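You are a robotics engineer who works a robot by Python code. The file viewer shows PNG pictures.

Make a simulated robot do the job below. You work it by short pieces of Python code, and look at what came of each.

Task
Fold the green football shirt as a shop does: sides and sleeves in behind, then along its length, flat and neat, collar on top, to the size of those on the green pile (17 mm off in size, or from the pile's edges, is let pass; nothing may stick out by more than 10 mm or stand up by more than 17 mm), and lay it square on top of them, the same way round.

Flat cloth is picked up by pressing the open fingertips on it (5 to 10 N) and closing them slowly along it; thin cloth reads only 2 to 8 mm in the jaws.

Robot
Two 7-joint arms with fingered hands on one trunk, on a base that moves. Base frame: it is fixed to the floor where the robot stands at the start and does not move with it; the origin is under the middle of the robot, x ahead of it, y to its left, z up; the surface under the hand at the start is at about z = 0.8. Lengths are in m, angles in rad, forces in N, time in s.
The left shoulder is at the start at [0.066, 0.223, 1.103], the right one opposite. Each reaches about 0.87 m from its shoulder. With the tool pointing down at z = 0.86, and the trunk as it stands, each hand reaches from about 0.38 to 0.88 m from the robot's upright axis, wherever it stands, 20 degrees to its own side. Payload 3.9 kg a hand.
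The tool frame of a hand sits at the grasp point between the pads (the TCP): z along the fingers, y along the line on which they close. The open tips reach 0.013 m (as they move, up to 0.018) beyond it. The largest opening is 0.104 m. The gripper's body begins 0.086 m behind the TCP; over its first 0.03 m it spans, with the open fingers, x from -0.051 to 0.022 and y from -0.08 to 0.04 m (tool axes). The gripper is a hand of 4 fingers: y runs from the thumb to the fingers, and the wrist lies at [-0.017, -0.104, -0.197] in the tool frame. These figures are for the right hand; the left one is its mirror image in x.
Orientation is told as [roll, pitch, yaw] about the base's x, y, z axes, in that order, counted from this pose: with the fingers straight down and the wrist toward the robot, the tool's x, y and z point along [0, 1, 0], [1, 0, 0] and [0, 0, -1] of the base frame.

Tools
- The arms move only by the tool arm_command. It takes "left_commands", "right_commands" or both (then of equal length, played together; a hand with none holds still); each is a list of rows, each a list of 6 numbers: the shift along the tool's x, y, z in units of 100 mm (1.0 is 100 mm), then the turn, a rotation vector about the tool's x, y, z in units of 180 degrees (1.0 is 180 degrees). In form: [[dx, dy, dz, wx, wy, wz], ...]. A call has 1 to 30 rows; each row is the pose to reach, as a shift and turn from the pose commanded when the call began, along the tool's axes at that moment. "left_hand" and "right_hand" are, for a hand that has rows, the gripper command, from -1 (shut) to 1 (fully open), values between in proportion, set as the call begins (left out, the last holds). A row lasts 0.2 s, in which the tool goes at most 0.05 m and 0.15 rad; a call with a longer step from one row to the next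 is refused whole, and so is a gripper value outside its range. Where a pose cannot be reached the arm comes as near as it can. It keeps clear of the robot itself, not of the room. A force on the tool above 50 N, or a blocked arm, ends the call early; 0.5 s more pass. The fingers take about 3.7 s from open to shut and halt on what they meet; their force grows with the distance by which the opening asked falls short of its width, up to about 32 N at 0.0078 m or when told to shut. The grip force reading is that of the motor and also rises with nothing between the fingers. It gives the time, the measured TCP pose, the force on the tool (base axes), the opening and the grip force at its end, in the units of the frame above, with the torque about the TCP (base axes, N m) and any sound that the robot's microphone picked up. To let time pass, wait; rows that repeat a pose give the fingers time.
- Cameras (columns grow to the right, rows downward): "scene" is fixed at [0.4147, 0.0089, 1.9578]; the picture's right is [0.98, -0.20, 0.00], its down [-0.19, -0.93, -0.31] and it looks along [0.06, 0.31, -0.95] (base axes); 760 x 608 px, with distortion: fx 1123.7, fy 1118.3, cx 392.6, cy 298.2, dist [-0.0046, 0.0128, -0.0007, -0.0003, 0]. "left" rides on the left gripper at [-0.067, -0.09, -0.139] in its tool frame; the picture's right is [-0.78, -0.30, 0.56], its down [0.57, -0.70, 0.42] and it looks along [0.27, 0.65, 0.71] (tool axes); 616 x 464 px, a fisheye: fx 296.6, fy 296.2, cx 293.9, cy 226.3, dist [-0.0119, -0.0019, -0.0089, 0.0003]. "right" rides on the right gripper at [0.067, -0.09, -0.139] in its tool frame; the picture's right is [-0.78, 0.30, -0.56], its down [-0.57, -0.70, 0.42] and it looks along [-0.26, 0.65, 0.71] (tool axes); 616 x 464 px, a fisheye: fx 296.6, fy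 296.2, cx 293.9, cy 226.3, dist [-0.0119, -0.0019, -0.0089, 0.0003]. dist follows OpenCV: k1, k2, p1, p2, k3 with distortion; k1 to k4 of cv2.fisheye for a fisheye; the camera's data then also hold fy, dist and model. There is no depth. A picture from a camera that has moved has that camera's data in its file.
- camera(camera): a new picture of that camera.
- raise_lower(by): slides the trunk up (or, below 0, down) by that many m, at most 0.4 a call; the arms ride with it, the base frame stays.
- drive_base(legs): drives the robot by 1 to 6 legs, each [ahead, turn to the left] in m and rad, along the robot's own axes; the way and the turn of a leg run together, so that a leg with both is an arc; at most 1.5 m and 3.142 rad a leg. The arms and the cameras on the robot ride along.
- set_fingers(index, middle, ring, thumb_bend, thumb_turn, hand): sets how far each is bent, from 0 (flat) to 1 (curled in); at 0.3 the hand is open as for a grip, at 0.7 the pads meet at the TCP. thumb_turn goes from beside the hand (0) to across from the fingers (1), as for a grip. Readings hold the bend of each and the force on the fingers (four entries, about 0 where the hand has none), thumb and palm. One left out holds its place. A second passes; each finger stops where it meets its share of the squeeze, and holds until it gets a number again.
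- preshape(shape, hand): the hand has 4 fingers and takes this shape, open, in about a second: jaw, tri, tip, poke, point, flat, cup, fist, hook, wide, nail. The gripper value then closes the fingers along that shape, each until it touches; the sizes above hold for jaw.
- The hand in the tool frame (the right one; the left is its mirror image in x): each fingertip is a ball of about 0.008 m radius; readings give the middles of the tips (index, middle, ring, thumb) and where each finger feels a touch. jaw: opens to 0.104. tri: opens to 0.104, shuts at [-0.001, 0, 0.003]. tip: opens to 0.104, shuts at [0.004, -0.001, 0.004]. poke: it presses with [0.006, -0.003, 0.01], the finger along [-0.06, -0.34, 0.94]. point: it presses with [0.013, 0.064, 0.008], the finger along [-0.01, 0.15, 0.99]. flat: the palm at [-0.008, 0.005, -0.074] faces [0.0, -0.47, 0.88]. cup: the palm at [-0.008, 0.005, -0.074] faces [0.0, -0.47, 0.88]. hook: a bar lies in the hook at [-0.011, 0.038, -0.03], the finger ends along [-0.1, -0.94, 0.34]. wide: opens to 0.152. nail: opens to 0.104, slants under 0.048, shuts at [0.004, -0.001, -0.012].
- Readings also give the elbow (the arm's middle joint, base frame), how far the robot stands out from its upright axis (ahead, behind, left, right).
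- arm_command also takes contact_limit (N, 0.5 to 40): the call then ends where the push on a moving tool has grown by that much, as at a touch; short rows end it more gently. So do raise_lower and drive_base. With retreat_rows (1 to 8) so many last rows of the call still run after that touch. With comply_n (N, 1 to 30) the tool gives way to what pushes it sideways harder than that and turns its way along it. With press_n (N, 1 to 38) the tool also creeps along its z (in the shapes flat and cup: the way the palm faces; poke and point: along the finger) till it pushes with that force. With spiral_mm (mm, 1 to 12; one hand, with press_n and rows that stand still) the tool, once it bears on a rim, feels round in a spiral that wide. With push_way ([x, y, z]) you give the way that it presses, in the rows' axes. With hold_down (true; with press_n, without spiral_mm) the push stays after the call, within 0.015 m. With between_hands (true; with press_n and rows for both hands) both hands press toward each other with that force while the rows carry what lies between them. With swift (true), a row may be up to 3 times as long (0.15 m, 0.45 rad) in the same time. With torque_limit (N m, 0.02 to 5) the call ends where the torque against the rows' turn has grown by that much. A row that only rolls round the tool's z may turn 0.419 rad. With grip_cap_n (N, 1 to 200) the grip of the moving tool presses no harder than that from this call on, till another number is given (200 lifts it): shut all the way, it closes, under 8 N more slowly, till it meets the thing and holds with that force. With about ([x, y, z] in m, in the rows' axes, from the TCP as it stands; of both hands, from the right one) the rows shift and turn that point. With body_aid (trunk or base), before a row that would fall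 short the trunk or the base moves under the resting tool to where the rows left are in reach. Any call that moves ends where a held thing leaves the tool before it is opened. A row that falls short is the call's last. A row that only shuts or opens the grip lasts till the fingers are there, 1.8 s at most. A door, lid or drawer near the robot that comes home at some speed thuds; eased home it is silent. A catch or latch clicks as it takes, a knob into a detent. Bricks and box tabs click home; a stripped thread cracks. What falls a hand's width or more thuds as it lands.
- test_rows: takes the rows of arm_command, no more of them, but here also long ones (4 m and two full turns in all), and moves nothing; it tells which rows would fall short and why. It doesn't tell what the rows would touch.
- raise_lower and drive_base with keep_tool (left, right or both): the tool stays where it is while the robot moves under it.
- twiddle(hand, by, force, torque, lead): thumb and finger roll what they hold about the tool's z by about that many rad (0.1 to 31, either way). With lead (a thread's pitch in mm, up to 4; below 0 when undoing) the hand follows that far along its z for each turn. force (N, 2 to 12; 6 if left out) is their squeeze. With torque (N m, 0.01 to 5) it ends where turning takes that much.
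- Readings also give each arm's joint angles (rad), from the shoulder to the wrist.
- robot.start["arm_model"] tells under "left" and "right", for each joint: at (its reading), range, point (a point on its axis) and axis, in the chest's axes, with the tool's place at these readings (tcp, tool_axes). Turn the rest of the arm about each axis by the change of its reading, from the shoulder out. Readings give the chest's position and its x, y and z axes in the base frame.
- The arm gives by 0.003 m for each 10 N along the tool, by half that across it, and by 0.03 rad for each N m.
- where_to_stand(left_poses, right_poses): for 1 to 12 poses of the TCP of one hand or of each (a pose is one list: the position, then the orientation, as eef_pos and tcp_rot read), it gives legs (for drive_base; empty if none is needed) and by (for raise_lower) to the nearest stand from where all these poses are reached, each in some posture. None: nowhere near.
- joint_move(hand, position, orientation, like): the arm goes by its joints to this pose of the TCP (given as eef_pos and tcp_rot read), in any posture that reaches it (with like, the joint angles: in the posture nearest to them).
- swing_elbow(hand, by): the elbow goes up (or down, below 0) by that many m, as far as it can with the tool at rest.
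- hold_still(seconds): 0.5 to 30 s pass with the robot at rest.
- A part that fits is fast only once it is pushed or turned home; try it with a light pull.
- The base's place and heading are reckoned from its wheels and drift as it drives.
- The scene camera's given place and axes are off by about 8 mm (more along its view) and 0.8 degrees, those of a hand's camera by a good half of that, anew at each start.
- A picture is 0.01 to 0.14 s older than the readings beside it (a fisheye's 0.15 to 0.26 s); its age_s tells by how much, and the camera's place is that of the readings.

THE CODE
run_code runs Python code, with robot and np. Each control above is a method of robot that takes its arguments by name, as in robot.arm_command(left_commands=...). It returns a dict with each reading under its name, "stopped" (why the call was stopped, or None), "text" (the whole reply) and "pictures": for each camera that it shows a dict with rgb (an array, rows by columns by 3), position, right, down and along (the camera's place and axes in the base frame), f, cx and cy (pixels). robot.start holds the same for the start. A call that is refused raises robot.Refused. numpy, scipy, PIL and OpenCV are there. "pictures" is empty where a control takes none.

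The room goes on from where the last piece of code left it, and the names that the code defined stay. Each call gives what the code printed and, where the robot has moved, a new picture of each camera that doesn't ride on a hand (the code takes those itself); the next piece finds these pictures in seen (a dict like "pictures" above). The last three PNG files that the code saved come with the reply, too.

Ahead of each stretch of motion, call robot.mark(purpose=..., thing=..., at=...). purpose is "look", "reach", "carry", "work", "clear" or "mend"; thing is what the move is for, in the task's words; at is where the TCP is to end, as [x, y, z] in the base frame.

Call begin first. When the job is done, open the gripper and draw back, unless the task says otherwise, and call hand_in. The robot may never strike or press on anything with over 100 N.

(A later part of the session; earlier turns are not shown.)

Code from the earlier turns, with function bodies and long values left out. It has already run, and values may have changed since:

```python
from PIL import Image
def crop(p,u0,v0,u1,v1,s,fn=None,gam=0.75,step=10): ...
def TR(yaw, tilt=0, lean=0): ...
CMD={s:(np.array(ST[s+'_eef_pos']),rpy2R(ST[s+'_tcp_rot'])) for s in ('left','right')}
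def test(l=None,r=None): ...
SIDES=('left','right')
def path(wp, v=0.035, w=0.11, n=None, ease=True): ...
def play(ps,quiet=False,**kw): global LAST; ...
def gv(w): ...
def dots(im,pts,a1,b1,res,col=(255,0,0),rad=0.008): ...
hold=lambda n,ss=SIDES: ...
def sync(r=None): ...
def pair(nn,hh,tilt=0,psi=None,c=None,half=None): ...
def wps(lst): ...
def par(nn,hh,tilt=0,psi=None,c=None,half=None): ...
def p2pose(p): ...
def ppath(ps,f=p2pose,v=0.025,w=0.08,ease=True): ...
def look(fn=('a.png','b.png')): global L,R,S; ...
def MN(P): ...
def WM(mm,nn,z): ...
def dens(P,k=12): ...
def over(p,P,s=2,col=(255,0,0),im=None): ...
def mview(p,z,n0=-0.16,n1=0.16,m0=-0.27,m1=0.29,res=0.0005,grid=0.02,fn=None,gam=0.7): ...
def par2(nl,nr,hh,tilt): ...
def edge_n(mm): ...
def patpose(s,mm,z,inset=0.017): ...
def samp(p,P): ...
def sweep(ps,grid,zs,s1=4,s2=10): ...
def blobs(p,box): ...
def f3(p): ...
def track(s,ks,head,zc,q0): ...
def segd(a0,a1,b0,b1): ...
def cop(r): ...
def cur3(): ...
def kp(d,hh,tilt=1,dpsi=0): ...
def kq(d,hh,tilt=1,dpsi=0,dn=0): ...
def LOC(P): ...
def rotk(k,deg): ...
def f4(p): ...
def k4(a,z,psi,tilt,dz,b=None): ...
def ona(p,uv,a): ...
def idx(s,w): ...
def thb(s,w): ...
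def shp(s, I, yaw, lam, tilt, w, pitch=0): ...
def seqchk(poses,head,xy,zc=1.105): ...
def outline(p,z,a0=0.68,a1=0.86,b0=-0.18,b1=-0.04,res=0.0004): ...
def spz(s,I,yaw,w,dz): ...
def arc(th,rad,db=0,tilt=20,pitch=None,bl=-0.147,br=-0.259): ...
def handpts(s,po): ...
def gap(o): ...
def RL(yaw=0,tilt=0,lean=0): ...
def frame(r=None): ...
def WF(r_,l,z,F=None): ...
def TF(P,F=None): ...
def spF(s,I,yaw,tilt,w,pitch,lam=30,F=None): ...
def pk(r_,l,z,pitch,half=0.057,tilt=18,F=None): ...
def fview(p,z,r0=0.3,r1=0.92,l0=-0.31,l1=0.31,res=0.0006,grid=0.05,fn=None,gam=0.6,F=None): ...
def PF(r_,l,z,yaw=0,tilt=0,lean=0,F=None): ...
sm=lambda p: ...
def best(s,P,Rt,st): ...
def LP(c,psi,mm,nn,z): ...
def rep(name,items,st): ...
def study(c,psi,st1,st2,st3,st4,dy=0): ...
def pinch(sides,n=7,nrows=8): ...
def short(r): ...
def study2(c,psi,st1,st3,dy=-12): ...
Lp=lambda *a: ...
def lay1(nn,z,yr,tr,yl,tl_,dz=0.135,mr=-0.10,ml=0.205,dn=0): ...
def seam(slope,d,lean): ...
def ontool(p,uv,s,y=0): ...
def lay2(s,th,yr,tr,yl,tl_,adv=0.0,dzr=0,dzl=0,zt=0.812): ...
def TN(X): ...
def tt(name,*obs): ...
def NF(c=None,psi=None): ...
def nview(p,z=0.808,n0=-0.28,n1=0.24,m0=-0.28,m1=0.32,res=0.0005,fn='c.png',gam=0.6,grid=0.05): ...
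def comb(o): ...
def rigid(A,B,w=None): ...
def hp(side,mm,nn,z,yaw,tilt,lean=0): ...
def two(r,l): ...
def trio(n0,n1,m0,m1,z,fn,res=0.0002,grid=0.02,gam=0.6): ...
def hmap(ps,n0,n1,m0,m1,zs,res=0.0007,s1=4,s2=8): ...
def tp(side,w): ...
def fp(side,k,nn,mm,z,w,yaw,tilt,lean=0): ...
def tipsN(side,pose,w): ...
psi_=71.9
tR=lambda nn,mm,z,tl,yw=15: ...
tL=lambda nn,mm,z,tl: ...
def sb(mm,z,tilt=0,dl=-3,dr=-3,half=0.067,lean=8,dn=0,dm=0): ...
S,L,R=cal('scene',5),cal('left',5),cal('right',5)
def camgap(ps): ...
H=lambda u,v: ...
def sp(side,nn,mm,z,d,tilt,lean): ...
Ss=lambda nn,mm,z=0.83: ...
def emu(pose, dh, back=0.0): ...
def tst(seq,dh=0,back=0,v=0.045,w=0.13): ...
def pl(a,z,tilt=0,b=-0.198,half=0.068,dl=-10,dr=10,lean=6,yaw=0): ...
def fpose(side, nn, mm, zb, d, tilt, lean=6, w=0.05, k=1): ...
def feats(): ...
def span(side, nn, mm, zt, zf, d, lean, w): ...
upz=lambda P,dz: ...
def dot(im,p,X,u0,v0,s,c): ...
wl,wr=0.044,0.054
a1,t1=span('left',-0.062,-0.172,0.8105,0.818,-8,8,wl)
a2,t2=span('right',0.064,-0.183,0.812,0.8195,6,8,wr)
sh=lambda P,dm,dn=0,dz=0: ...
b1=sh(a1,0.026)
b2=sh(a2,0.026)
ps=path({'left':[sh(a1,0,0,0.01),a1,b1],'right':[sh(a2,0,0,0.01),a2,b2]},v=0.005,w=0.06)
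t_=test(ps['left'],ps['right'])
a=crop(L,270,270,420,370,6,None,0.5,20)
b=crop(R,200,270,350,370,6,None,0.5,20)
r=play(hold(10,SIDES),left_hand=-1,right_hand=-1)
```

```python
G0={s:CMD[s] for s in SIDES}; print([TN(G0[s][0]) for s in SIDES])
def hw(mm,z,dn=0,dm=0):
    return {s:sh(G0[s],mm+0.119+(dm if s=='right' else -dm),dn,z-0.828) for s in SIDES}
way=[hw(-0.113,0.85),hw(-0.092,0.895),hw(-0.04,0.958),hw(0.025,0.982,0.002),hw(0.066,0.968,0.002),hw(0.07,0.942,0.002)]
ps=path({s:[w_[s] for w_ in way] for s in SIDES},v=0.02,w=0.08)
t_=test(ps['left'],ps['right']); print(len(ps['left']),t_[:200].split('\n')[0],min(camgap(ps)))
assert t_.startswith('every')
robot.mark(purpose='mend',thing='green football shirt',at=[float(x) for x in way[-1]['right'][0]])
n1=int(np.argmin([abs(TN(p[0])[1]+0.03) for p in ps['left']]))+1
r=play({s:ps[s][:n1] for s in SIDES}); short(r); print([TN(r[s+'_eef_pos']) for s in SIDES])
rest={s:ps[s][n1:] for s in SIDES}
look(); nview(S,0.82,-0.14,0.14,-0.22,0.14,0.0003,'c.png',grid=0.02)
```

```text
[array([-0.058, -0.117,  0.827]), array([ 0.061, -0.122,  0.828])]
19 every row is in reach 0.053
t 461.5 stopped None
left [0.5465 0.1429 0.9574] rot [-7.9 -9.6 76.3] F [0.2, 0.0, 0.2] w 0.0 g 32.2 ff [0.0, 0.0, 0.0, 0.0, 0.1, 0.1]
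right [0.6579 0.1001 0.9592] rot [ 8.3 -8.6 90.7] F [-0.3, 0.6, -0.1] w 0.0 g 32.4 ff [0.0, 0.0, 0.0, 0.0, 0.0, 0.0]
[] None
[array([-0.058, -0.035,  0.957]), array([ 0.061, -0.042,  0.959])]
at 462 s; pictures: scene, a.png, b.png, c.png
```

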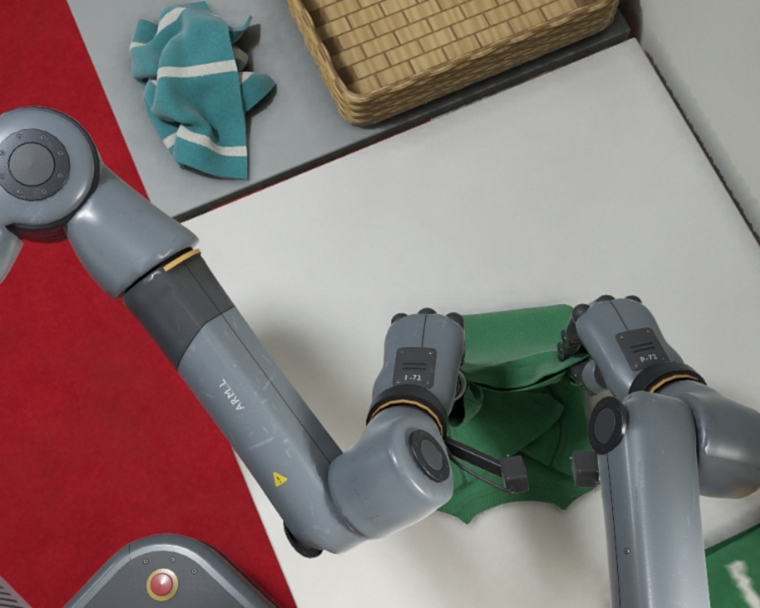

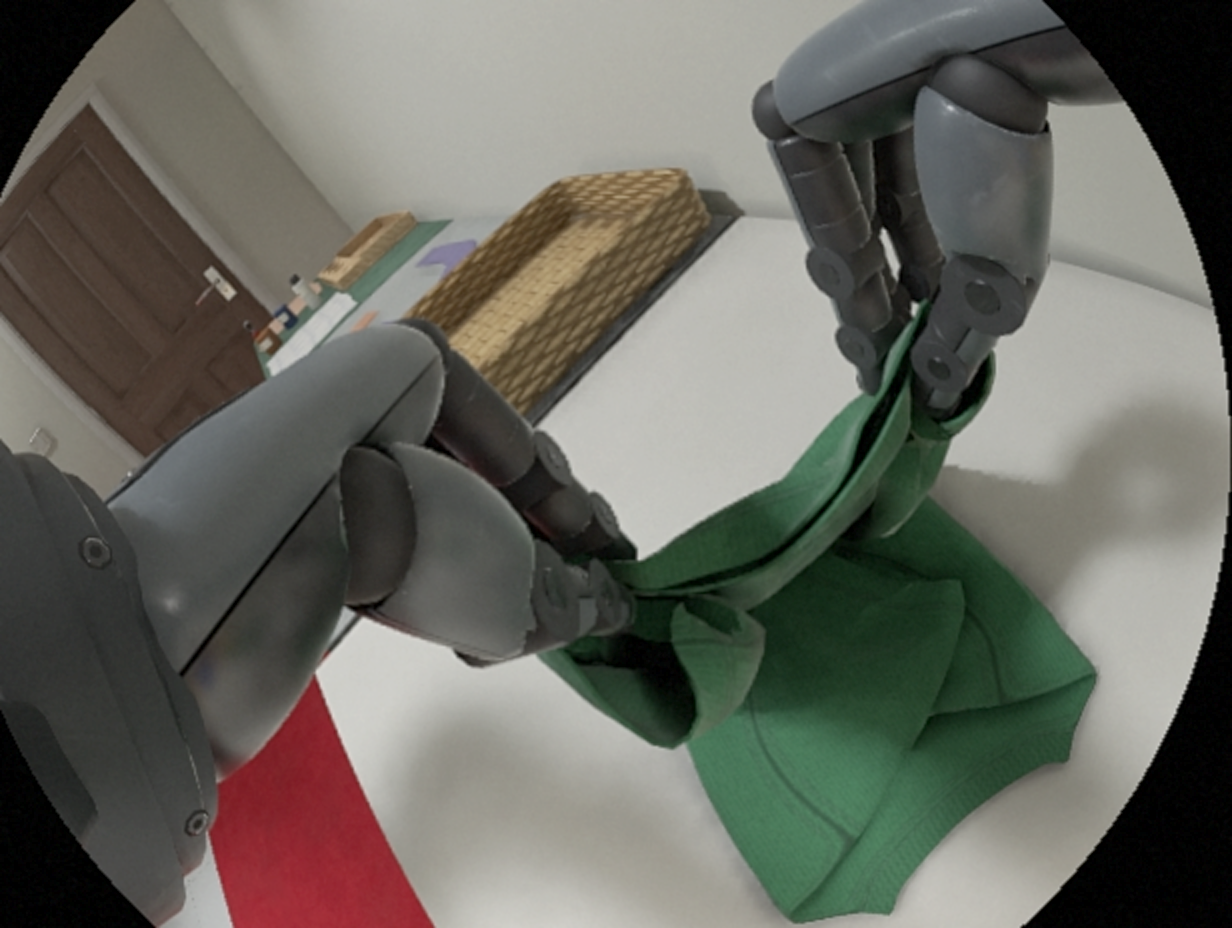

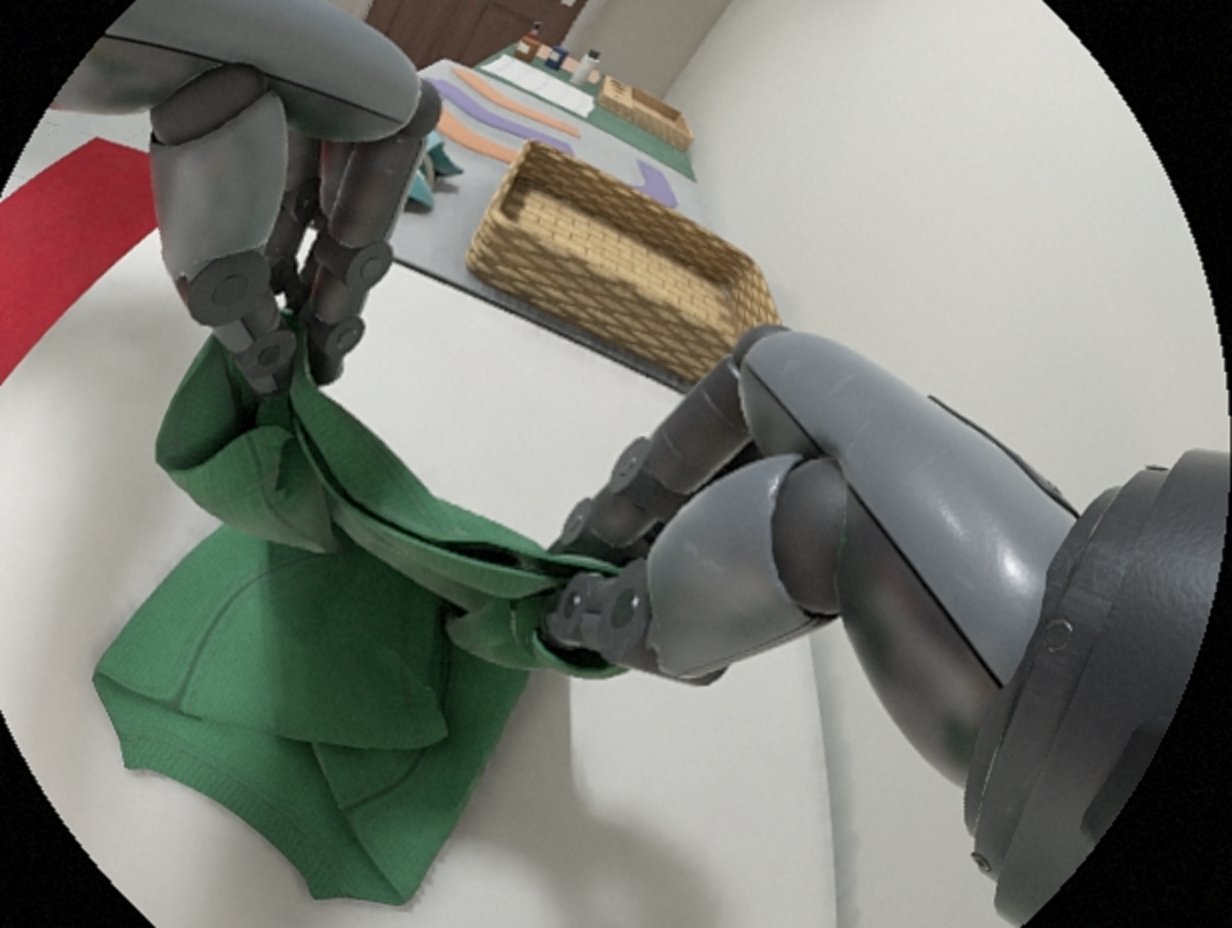

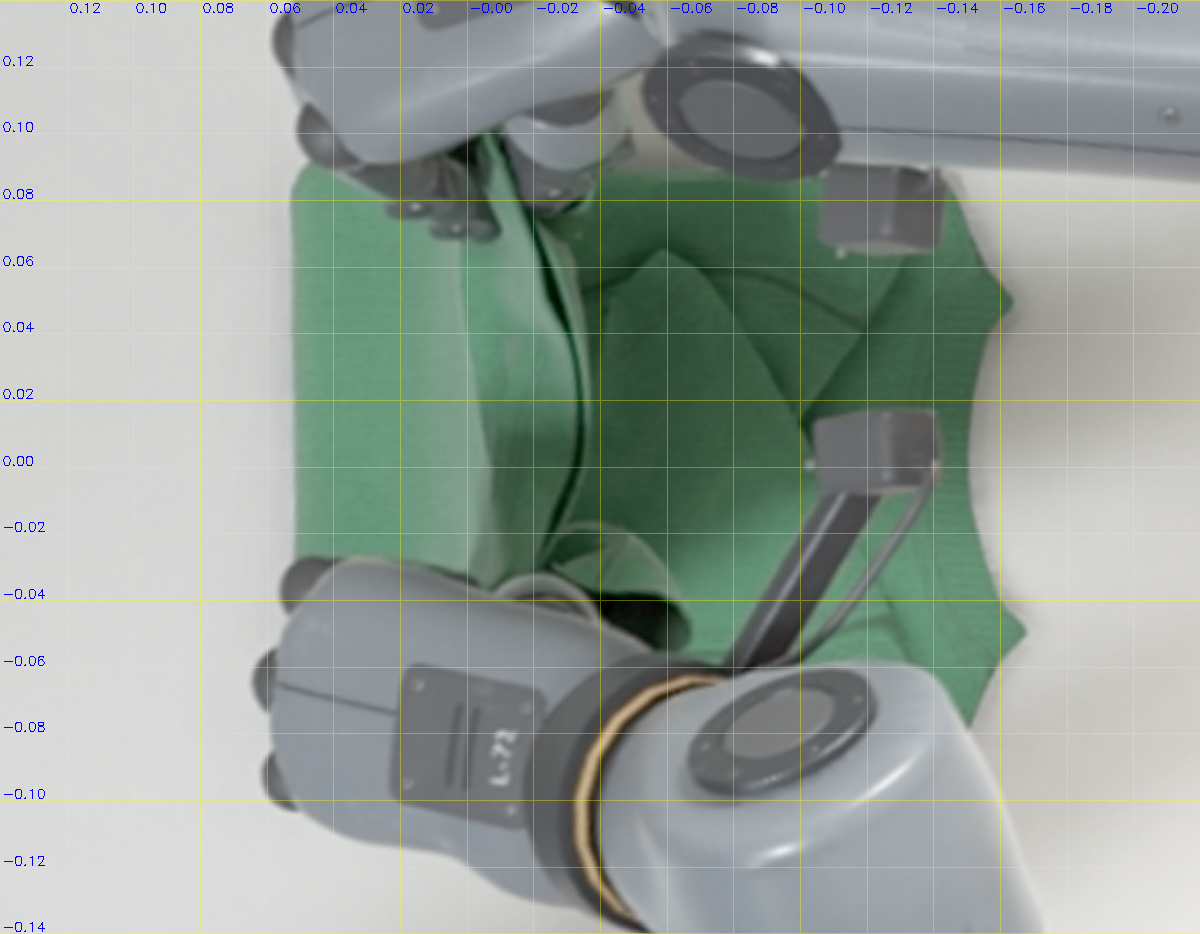

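```python
way=[hw(0.015,0.978,0.001),hw(0.052,0.966,0.002),hw(0.056,0.944,0.002),hw(0.02,0.932,0.002),hw(-0.033,0.905,0.001),hw(-0.068,0.872,0.001)]
ps=path({s:[w_[s] for w_ in way] for s in SIDES},v=0.017,w=0.08)
t_=test(ps['left'],ps['right']); print(len(ps['left']),t_[:200].split('\n')[0],min(camgap(ps)))
assert t_.startswith('every')
robot.mark(purpose='work',thing='green football shirt',at=[float(x) for x in way[-1]['right'][0]])
r=play(ps); short(r); print([TN(r[s+'_eef_pos']) for s in SIDES])
look(); nview(S,0.82,-0.14,0.14,-0.22,0.14,0.0003,'c.png',grid=0.02)
```

```text
20 every row is in reach 0.053
t 466.9 stopped None
left [0.5372 0.1137 0.8706] rot [-7.8 -9.7 76.3] F [0.4, 0.2, 0.0] w 0.0 g 32.0 ff [0.0, 0.1, 0.1, 0.0, 0.0, 0.0]
right [0.6495 0.071  0.8723] rot [ 8.2 -8.7 90.7] F [-0.4, 0.4, 0.1] w 0.0 g 31.7 ff [0.0, 0.1, 0.0, 0.0, 0.1, 0.0]
[] None
[array([-0.058, -0.066,  0.871]), array([ 0.062, -0.072,  0.872])]
at 467 s; pictures: scene, a.png, b.png, c.png
```

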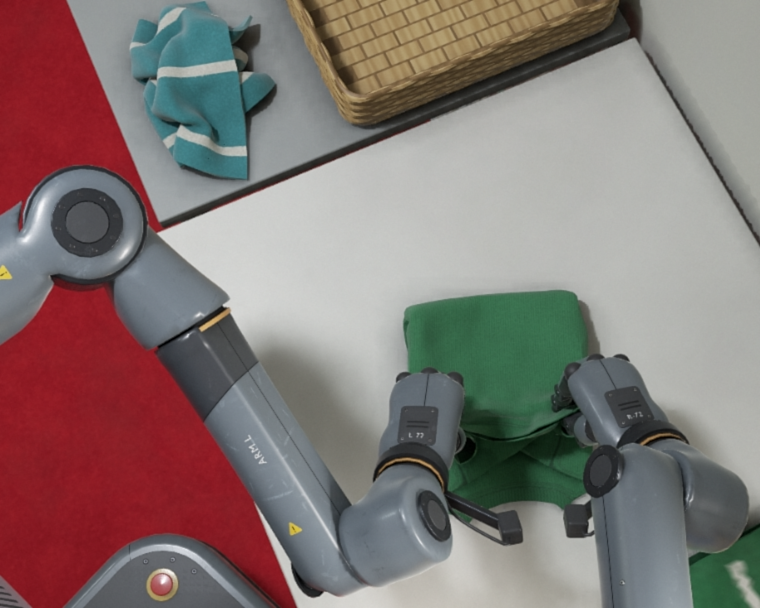

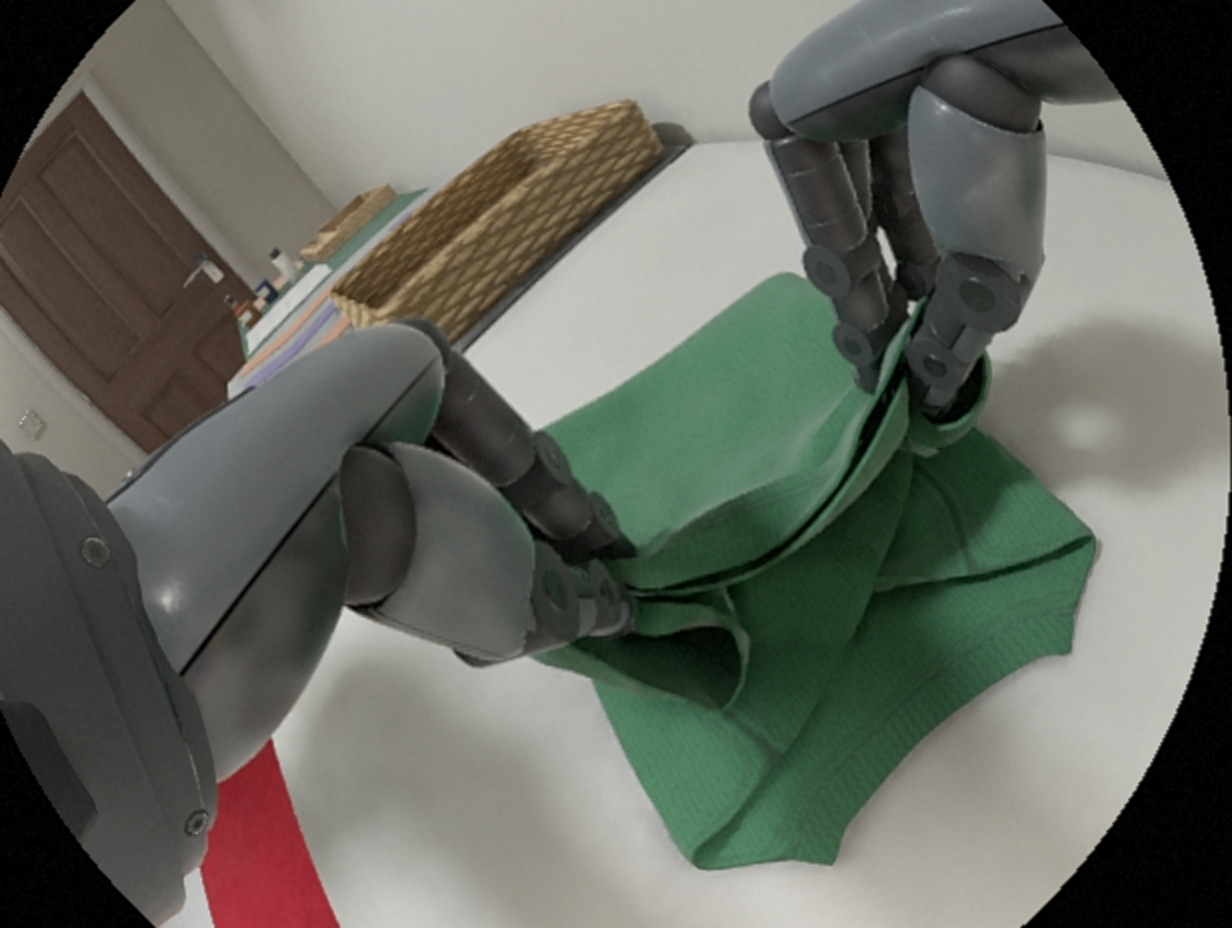

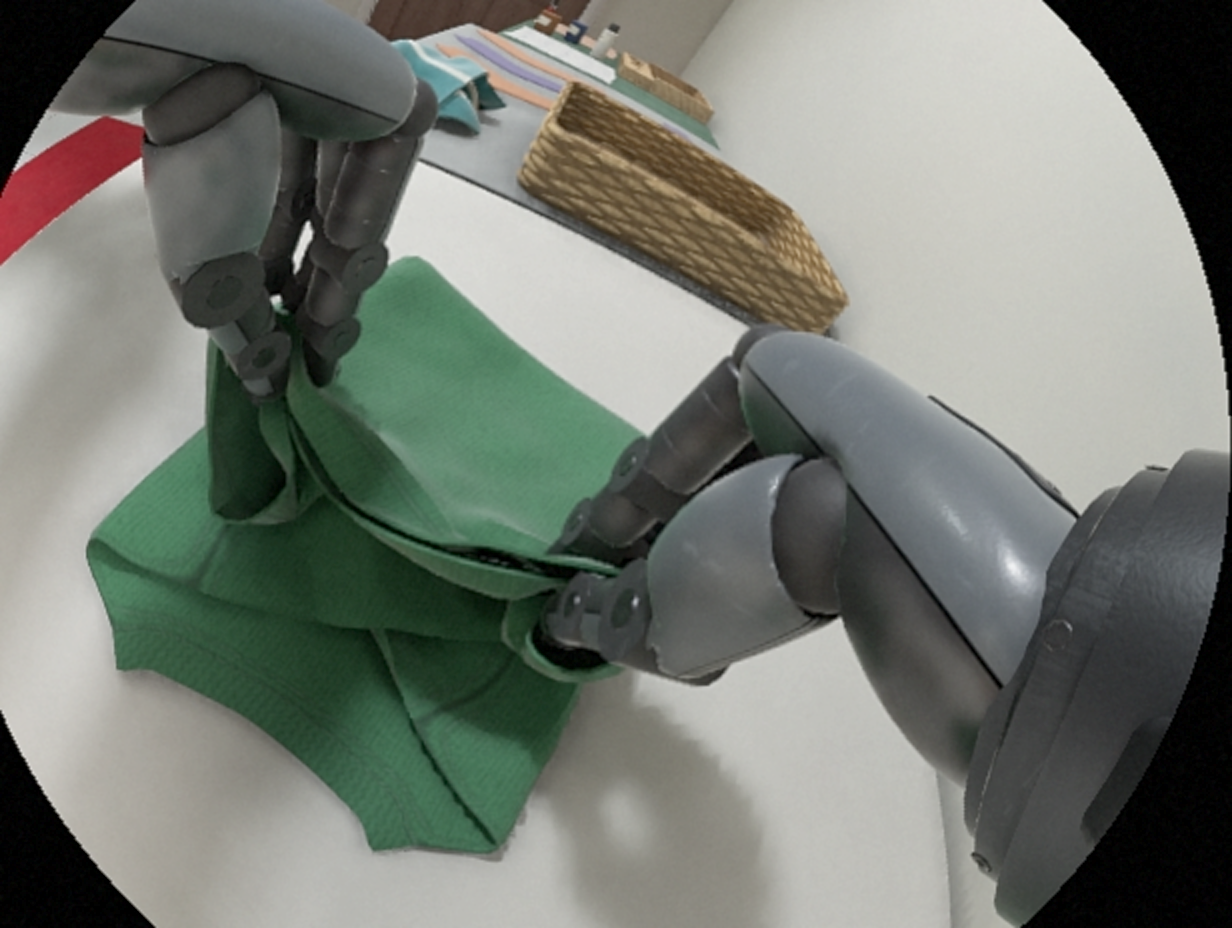

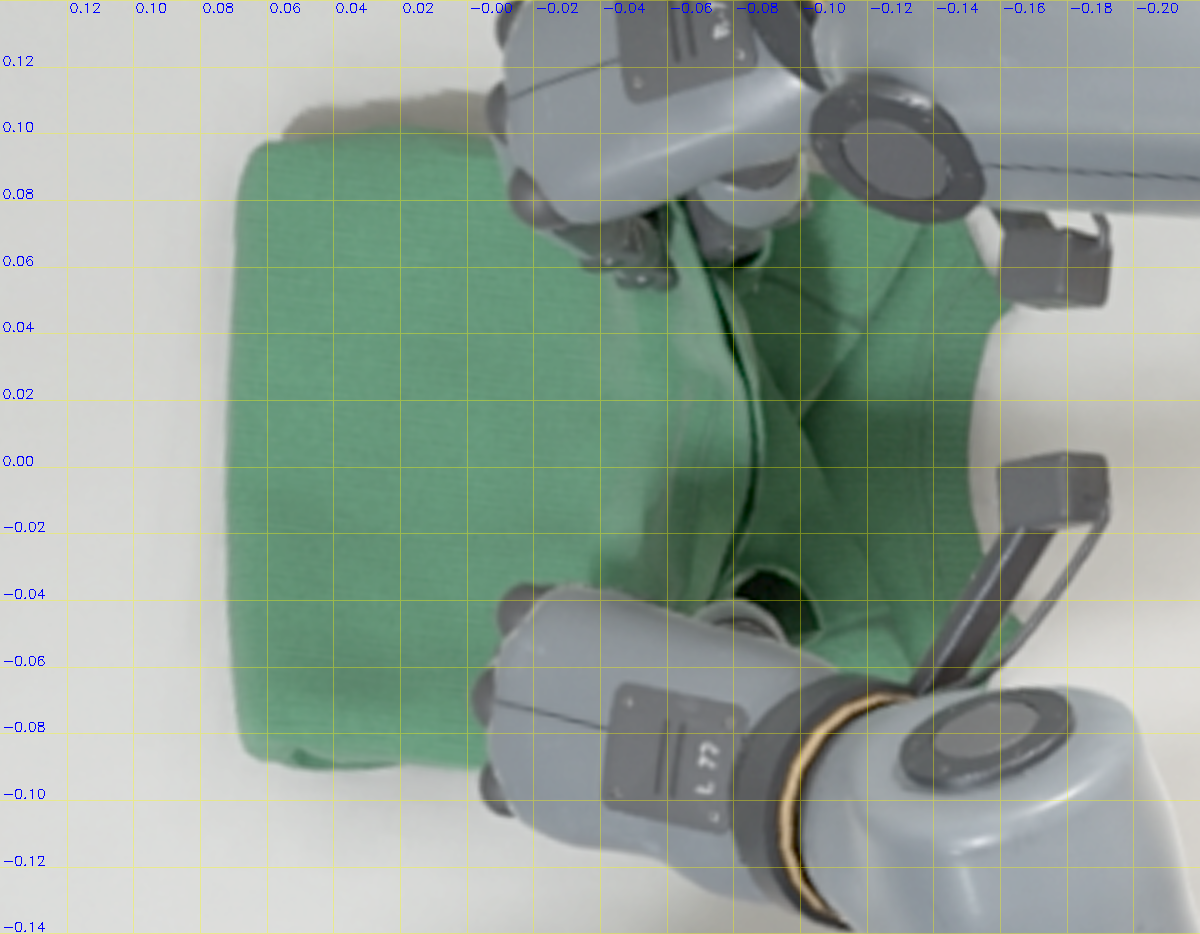

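```python
way=[hw(-0.084,0.857,-0.001),hw(-0.094,0.843,-0.002)]
ps=path({s:[w_[s] for w_ in way] for s in SIDES},v=0.008,w=0.08)
t_=test(ps['left'],ps['right']); assert t_.startswith('every')
robot.mark(purpose='work',thing='green football shirt',at=[float(x) for x in way[-1]['right'][0]])
r=play(ps); short(r); print([TN(r[s+'_eef_pos']) for s in SIDES])
look(); nview(S,0.82,-0.14,0.14,-0.22,0.14,0.0003,'c.png',grid=0.02)
```

```text
t 468.8 stopped None
left [0.5268 0.0898 0.8418] rot [-7.8 -9.7 76.3] F [0.1, 0.0, 0.3] w 0.0 g 32.2 ff [0.0, 0.0, 0.0, 0.0, 0.1, 0.0]
right [0.6389 0.0476 0.8428] rot [ 8.2 -8.7 90.7] F [-0.2, 0.5, 0.0] w 0.0 g 32.3 ff [0.1, 0.0, 0.0, 0.0, 0.0, 0.0]
[] None
[array([-0.06 , -0.092,  0.842]), array([ 0.059, -0.097,  0.843])]
at 469 s; pictures: scene, a.png, b.png, c.png
```

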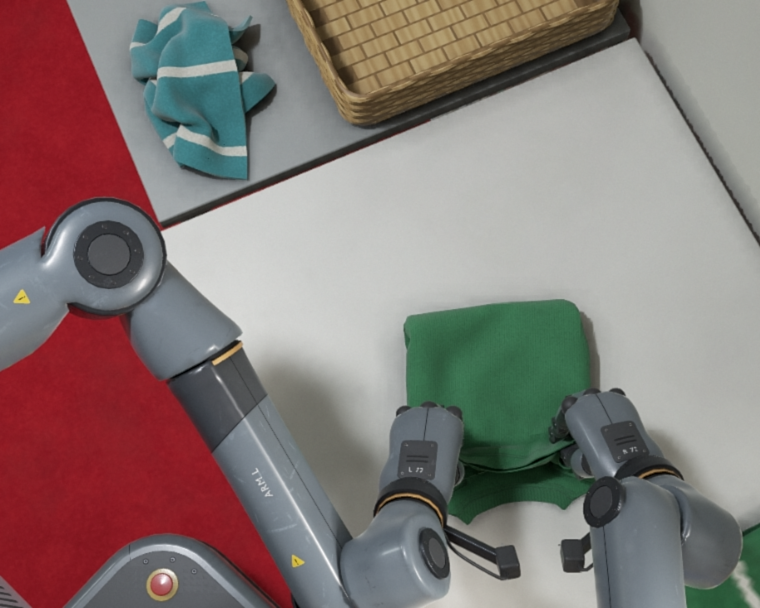

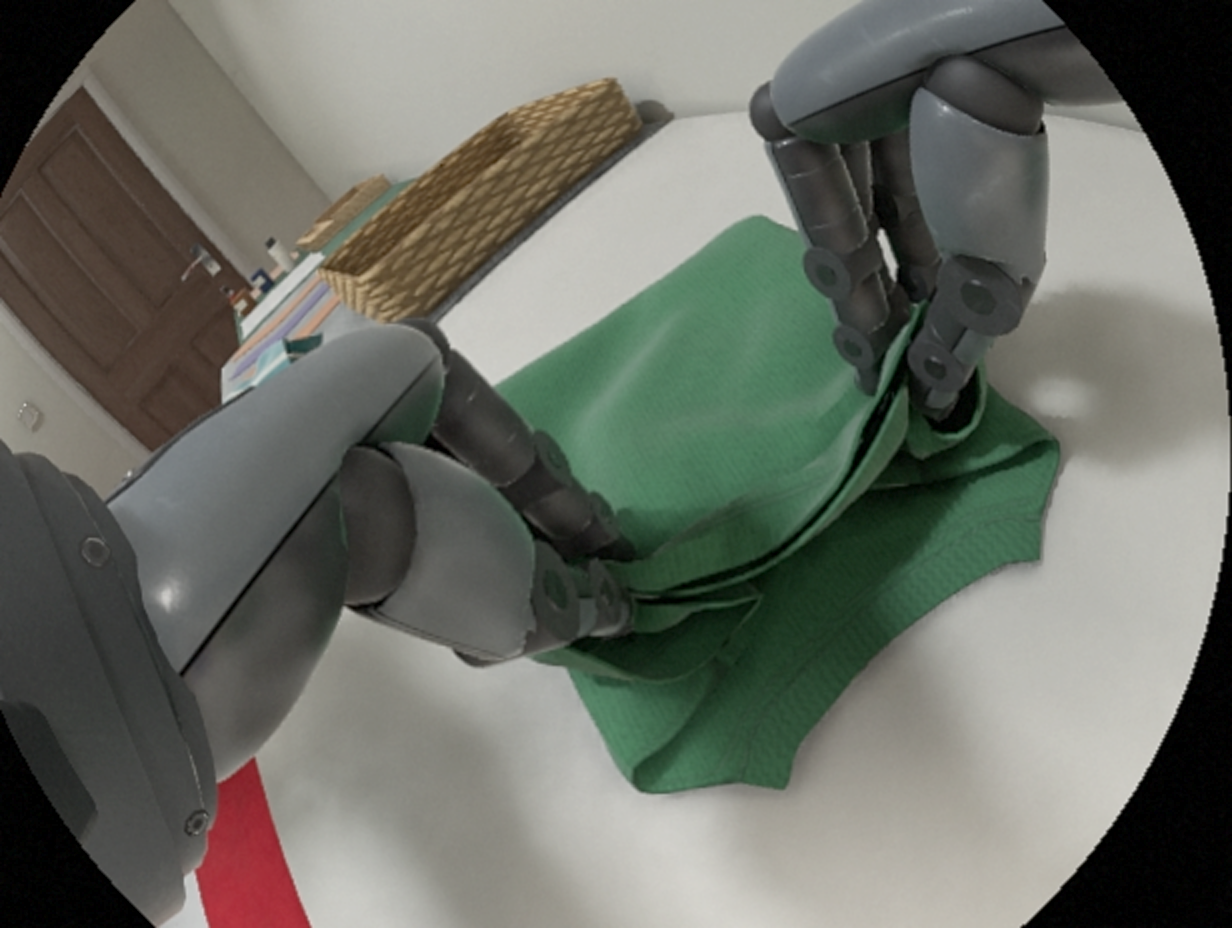

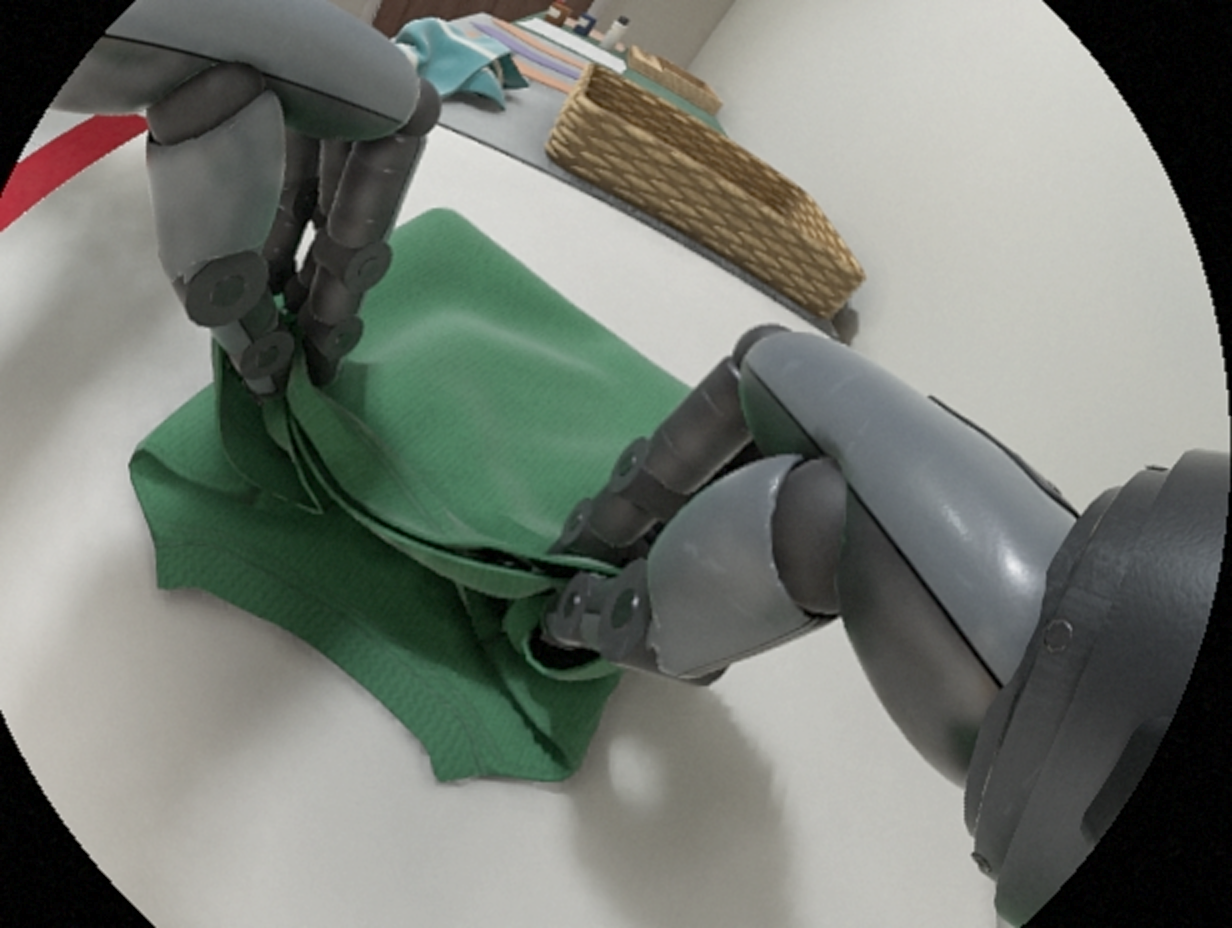

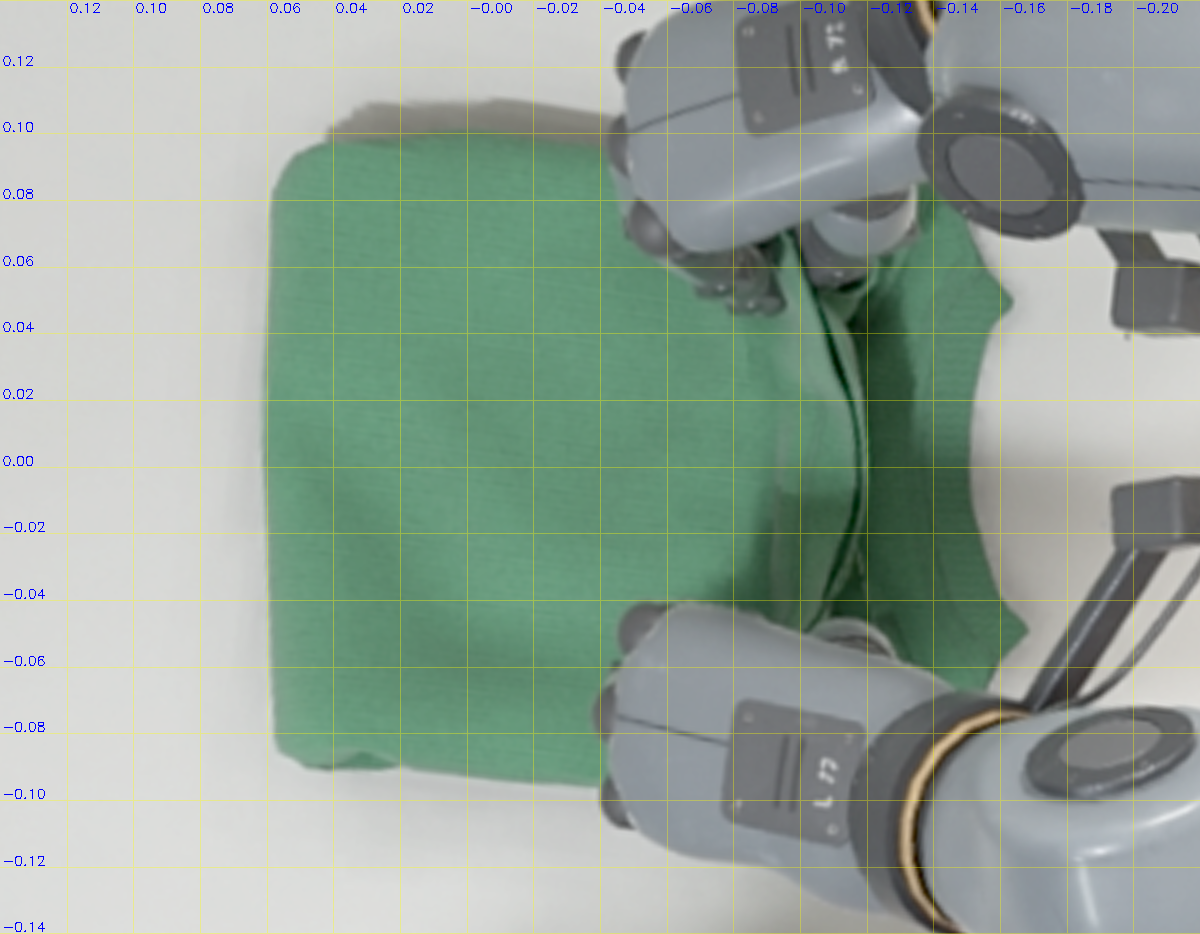

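```python
e1=hw(-0.103,0.841,-0.001)
ps=path({s:[e1[s]] for s in SIDES},n=3)
robot.mark(purpose='work',thing='green football shirt',at=[float(x) for x in e1['right'][0]])
r=play(ps,quiet=True); short(r)
e2=hw(-0.099,0.848,-0.001); e3=hw(-0.10,0.875,-0.001)
ps=path({s:[e2[s],e3[s]] for s in SIDES},n=6); ps={s:[CMD[s]]*3+ps[s] for s in SIDES}
robot.mark(purpose='clear',thing='green football shirt',at=[float(x) for x in e3['right'][0]])
r=play(ps,left_hand=gv(0.04),right_hand=gv(0.04)); short(r)
look(); nview(S,0.825,-0.14,0.14,-0.22,0.14,0.0003,'c.png',grid=0.02)
```

```text
[] None
t 472.8 stopped None
left [0.5255 0.0835 0.8737] rot [-7.8 -9.7 76.3] F [0.4, -0.2, -0.2] w 0.0395 g 0.0 ff [0.0, 0.0, 0.1, 0.0, 0.0, 0.0]
right [0.6382 0.0421 0.8757] rot [ 8.2 -8.7 90.7] F [-0.3, 0.6, -0.3] w 0.0414 g 0.0 ff [0.0, 0.1, 0.0, 0.0, 0.0, 0.1]
[] None
at 473 s; pictures: scene, a.png, b.png, c.png
```

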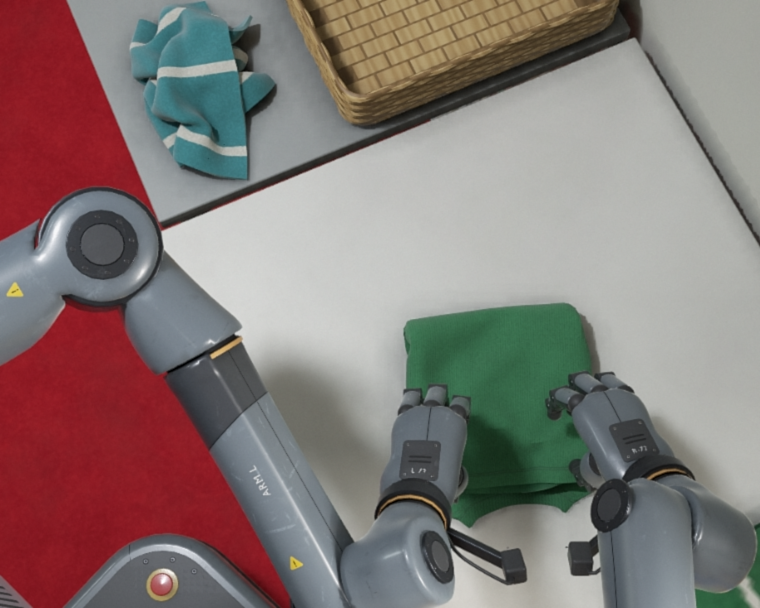

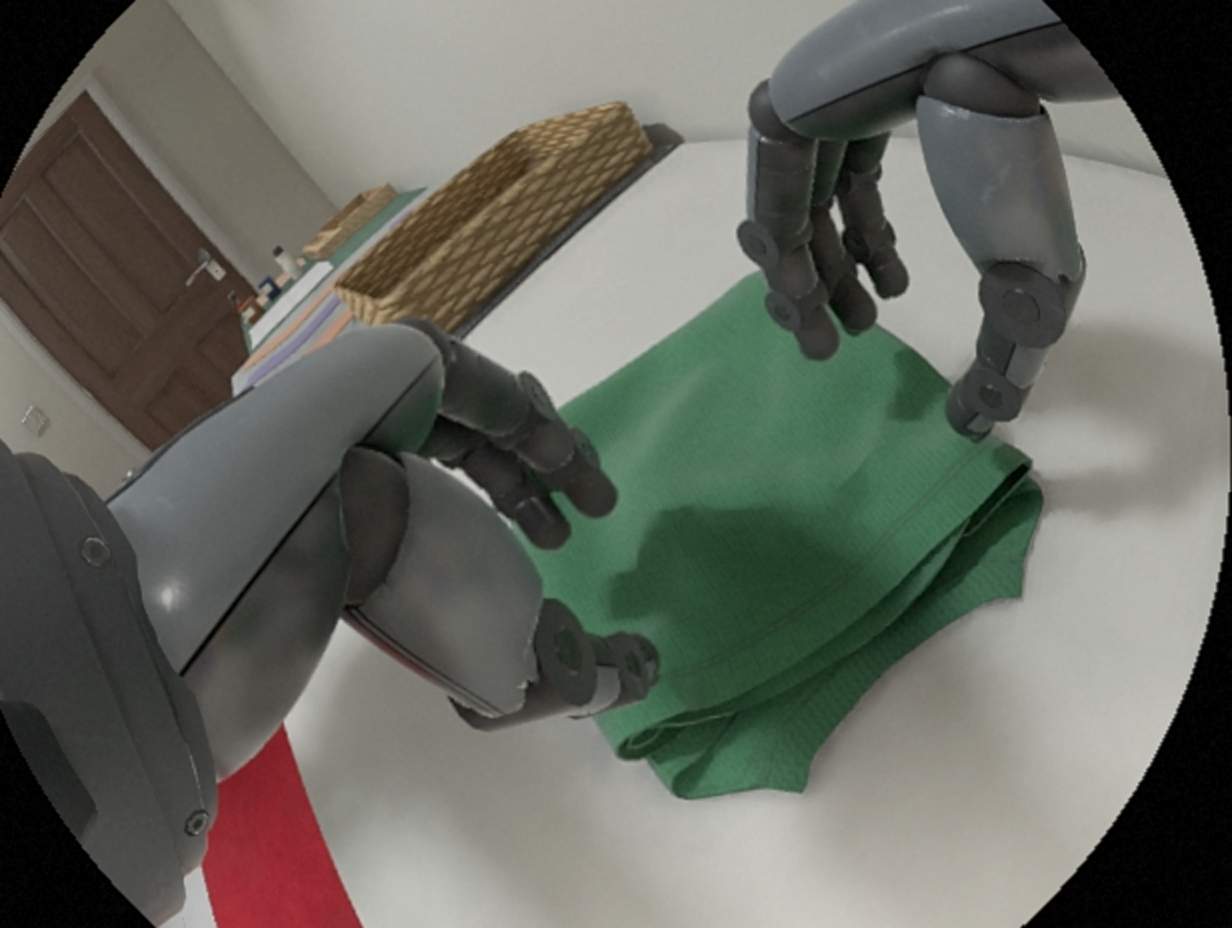

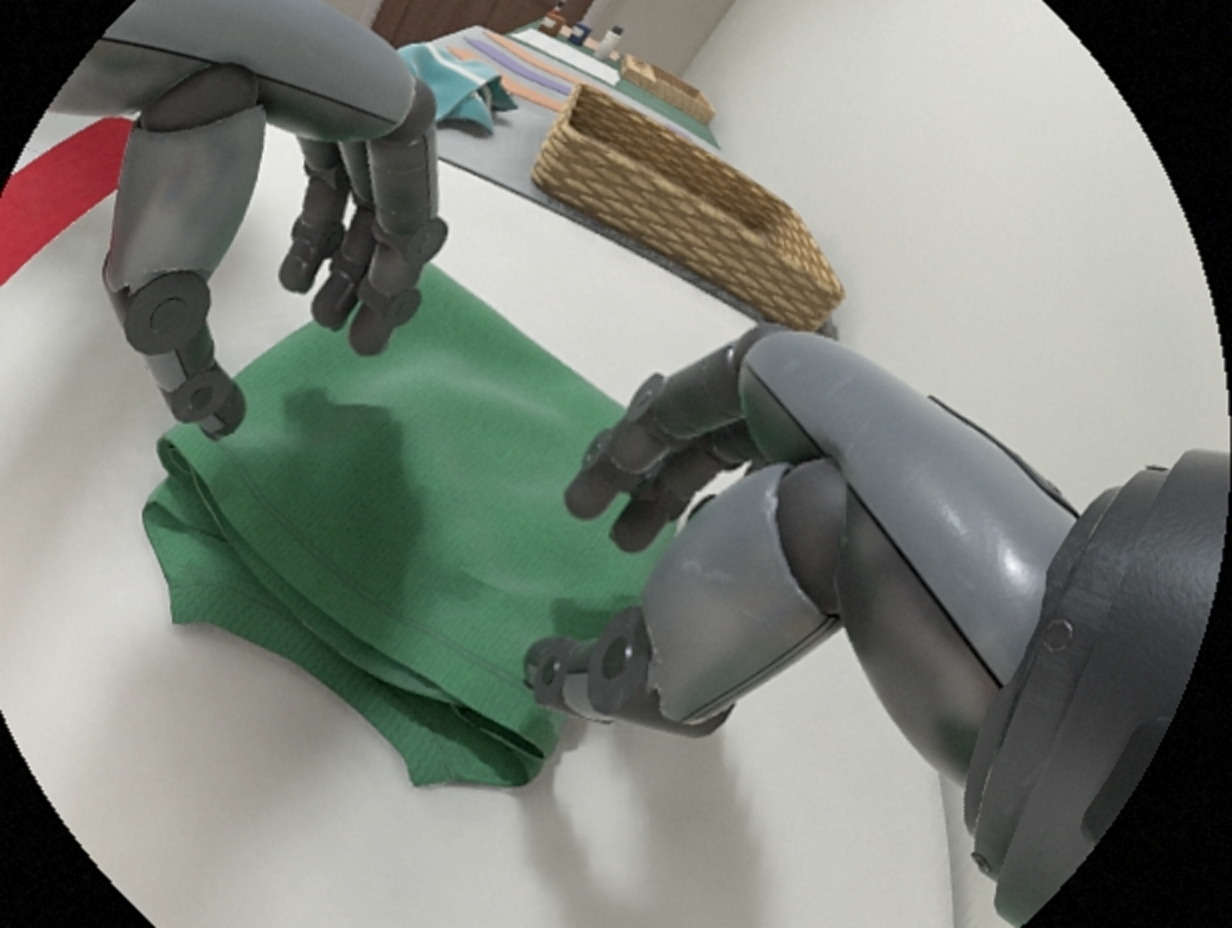

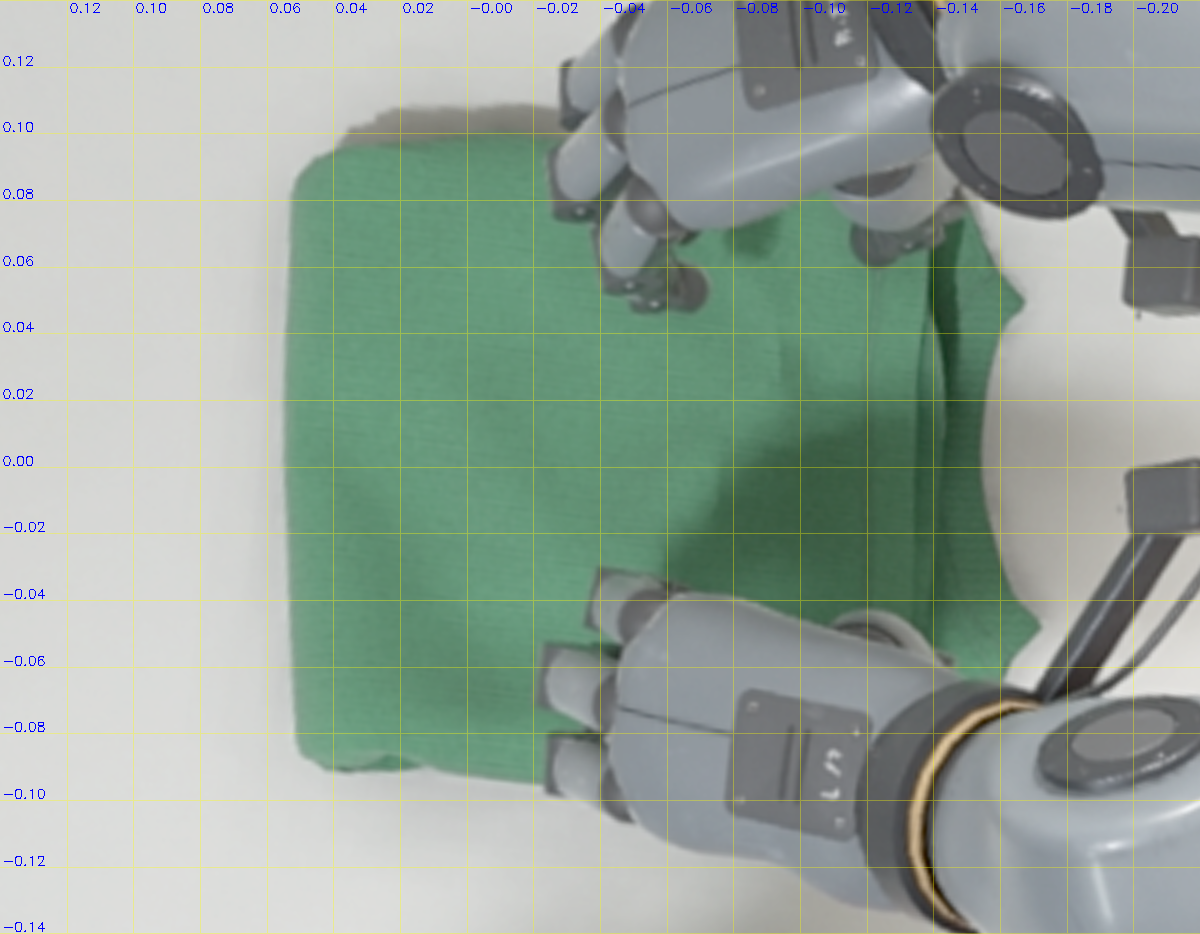

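```python
trio(-0.12,0.12,-0.18,0.07,0.825,'a.png',res=0.0004,grid=0.02)
wv=0.07
def sidep(side,nn,mm,zb,d,lean=3,w=wv):
    Rm=TR(psi_+d,0,lean if side=='left' else -lean); t=tp(side,w); mid=(t[0]+t[3])/2
    return (Lp(mm,nn,zb+0.008)-Rm@mid,Rm)
o1={'left':sidep('left',-0.114,-0.035,0.811,5),'right':sidep('right',0.116,-0.032,0.812,-9)}
for s in SIDES: print(s,tipsN(s,o1[s],wv))
ps=path({s:[upz(o1[s],0.04),o1[s]] for s in SIDES},v=0.016,w=0.08)
t_=test(ps['left'],ps['right']); print(len(ps['left']),t_[:200].split('\n')[0],min(camgap(ps)))
assert t_.startswith('every')
robot.mark(purpose='reach',thing='green football shirt',at=[float(x) for x in o1['right'][0]])
r=play(ps,left_hand=gv(wv),right_hand=gv(wv)); short(r)
look(('d.png','b.png')); nview(S,0.825,-0.14,0.14,-0.22,0.14,0.0003,'c.png',grid=0.02)
trio(-0.13,0.13,-0.18,0.07,0.825,'a.png',res=0.0004,grid=0.02)
```

```text
left [[-0.113  0.008  0.819]
 [-0.134  0.007  0.817]
 [-0.156  0.005  0.82 ]
 [-0.115 -0.078  0.819]]
right [[ 0.118  0.011  0.82 ]
 [ 0.139  0.008  0.818]
 [ 0.161  0.005  0.821]
 [ 0.114 -0.075  0.82 ]]
11 every row is in reach 0.058
t 475.7 stopped None
left [0.4881 0.1618 0.8217] rot [-2.6  0.3 89.4] F [0.1, -0.1, 0.1] w 0.0704 g 0.1 ff [0.1, 0.1, 0.0, 0.0, 0.0, 0.0]
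right [0.7184 0.0906 0.823 ] rot [ 3.2  0.  75.9] F [-0.1, 0.5, 0.2] w 0.0682 g 0.1 ff [0.0, 0.0, 0.0, 0.1, 0.1, 0.1]
[] None
at 476 s; pictures: scene, b.png, c.png, a.png
```

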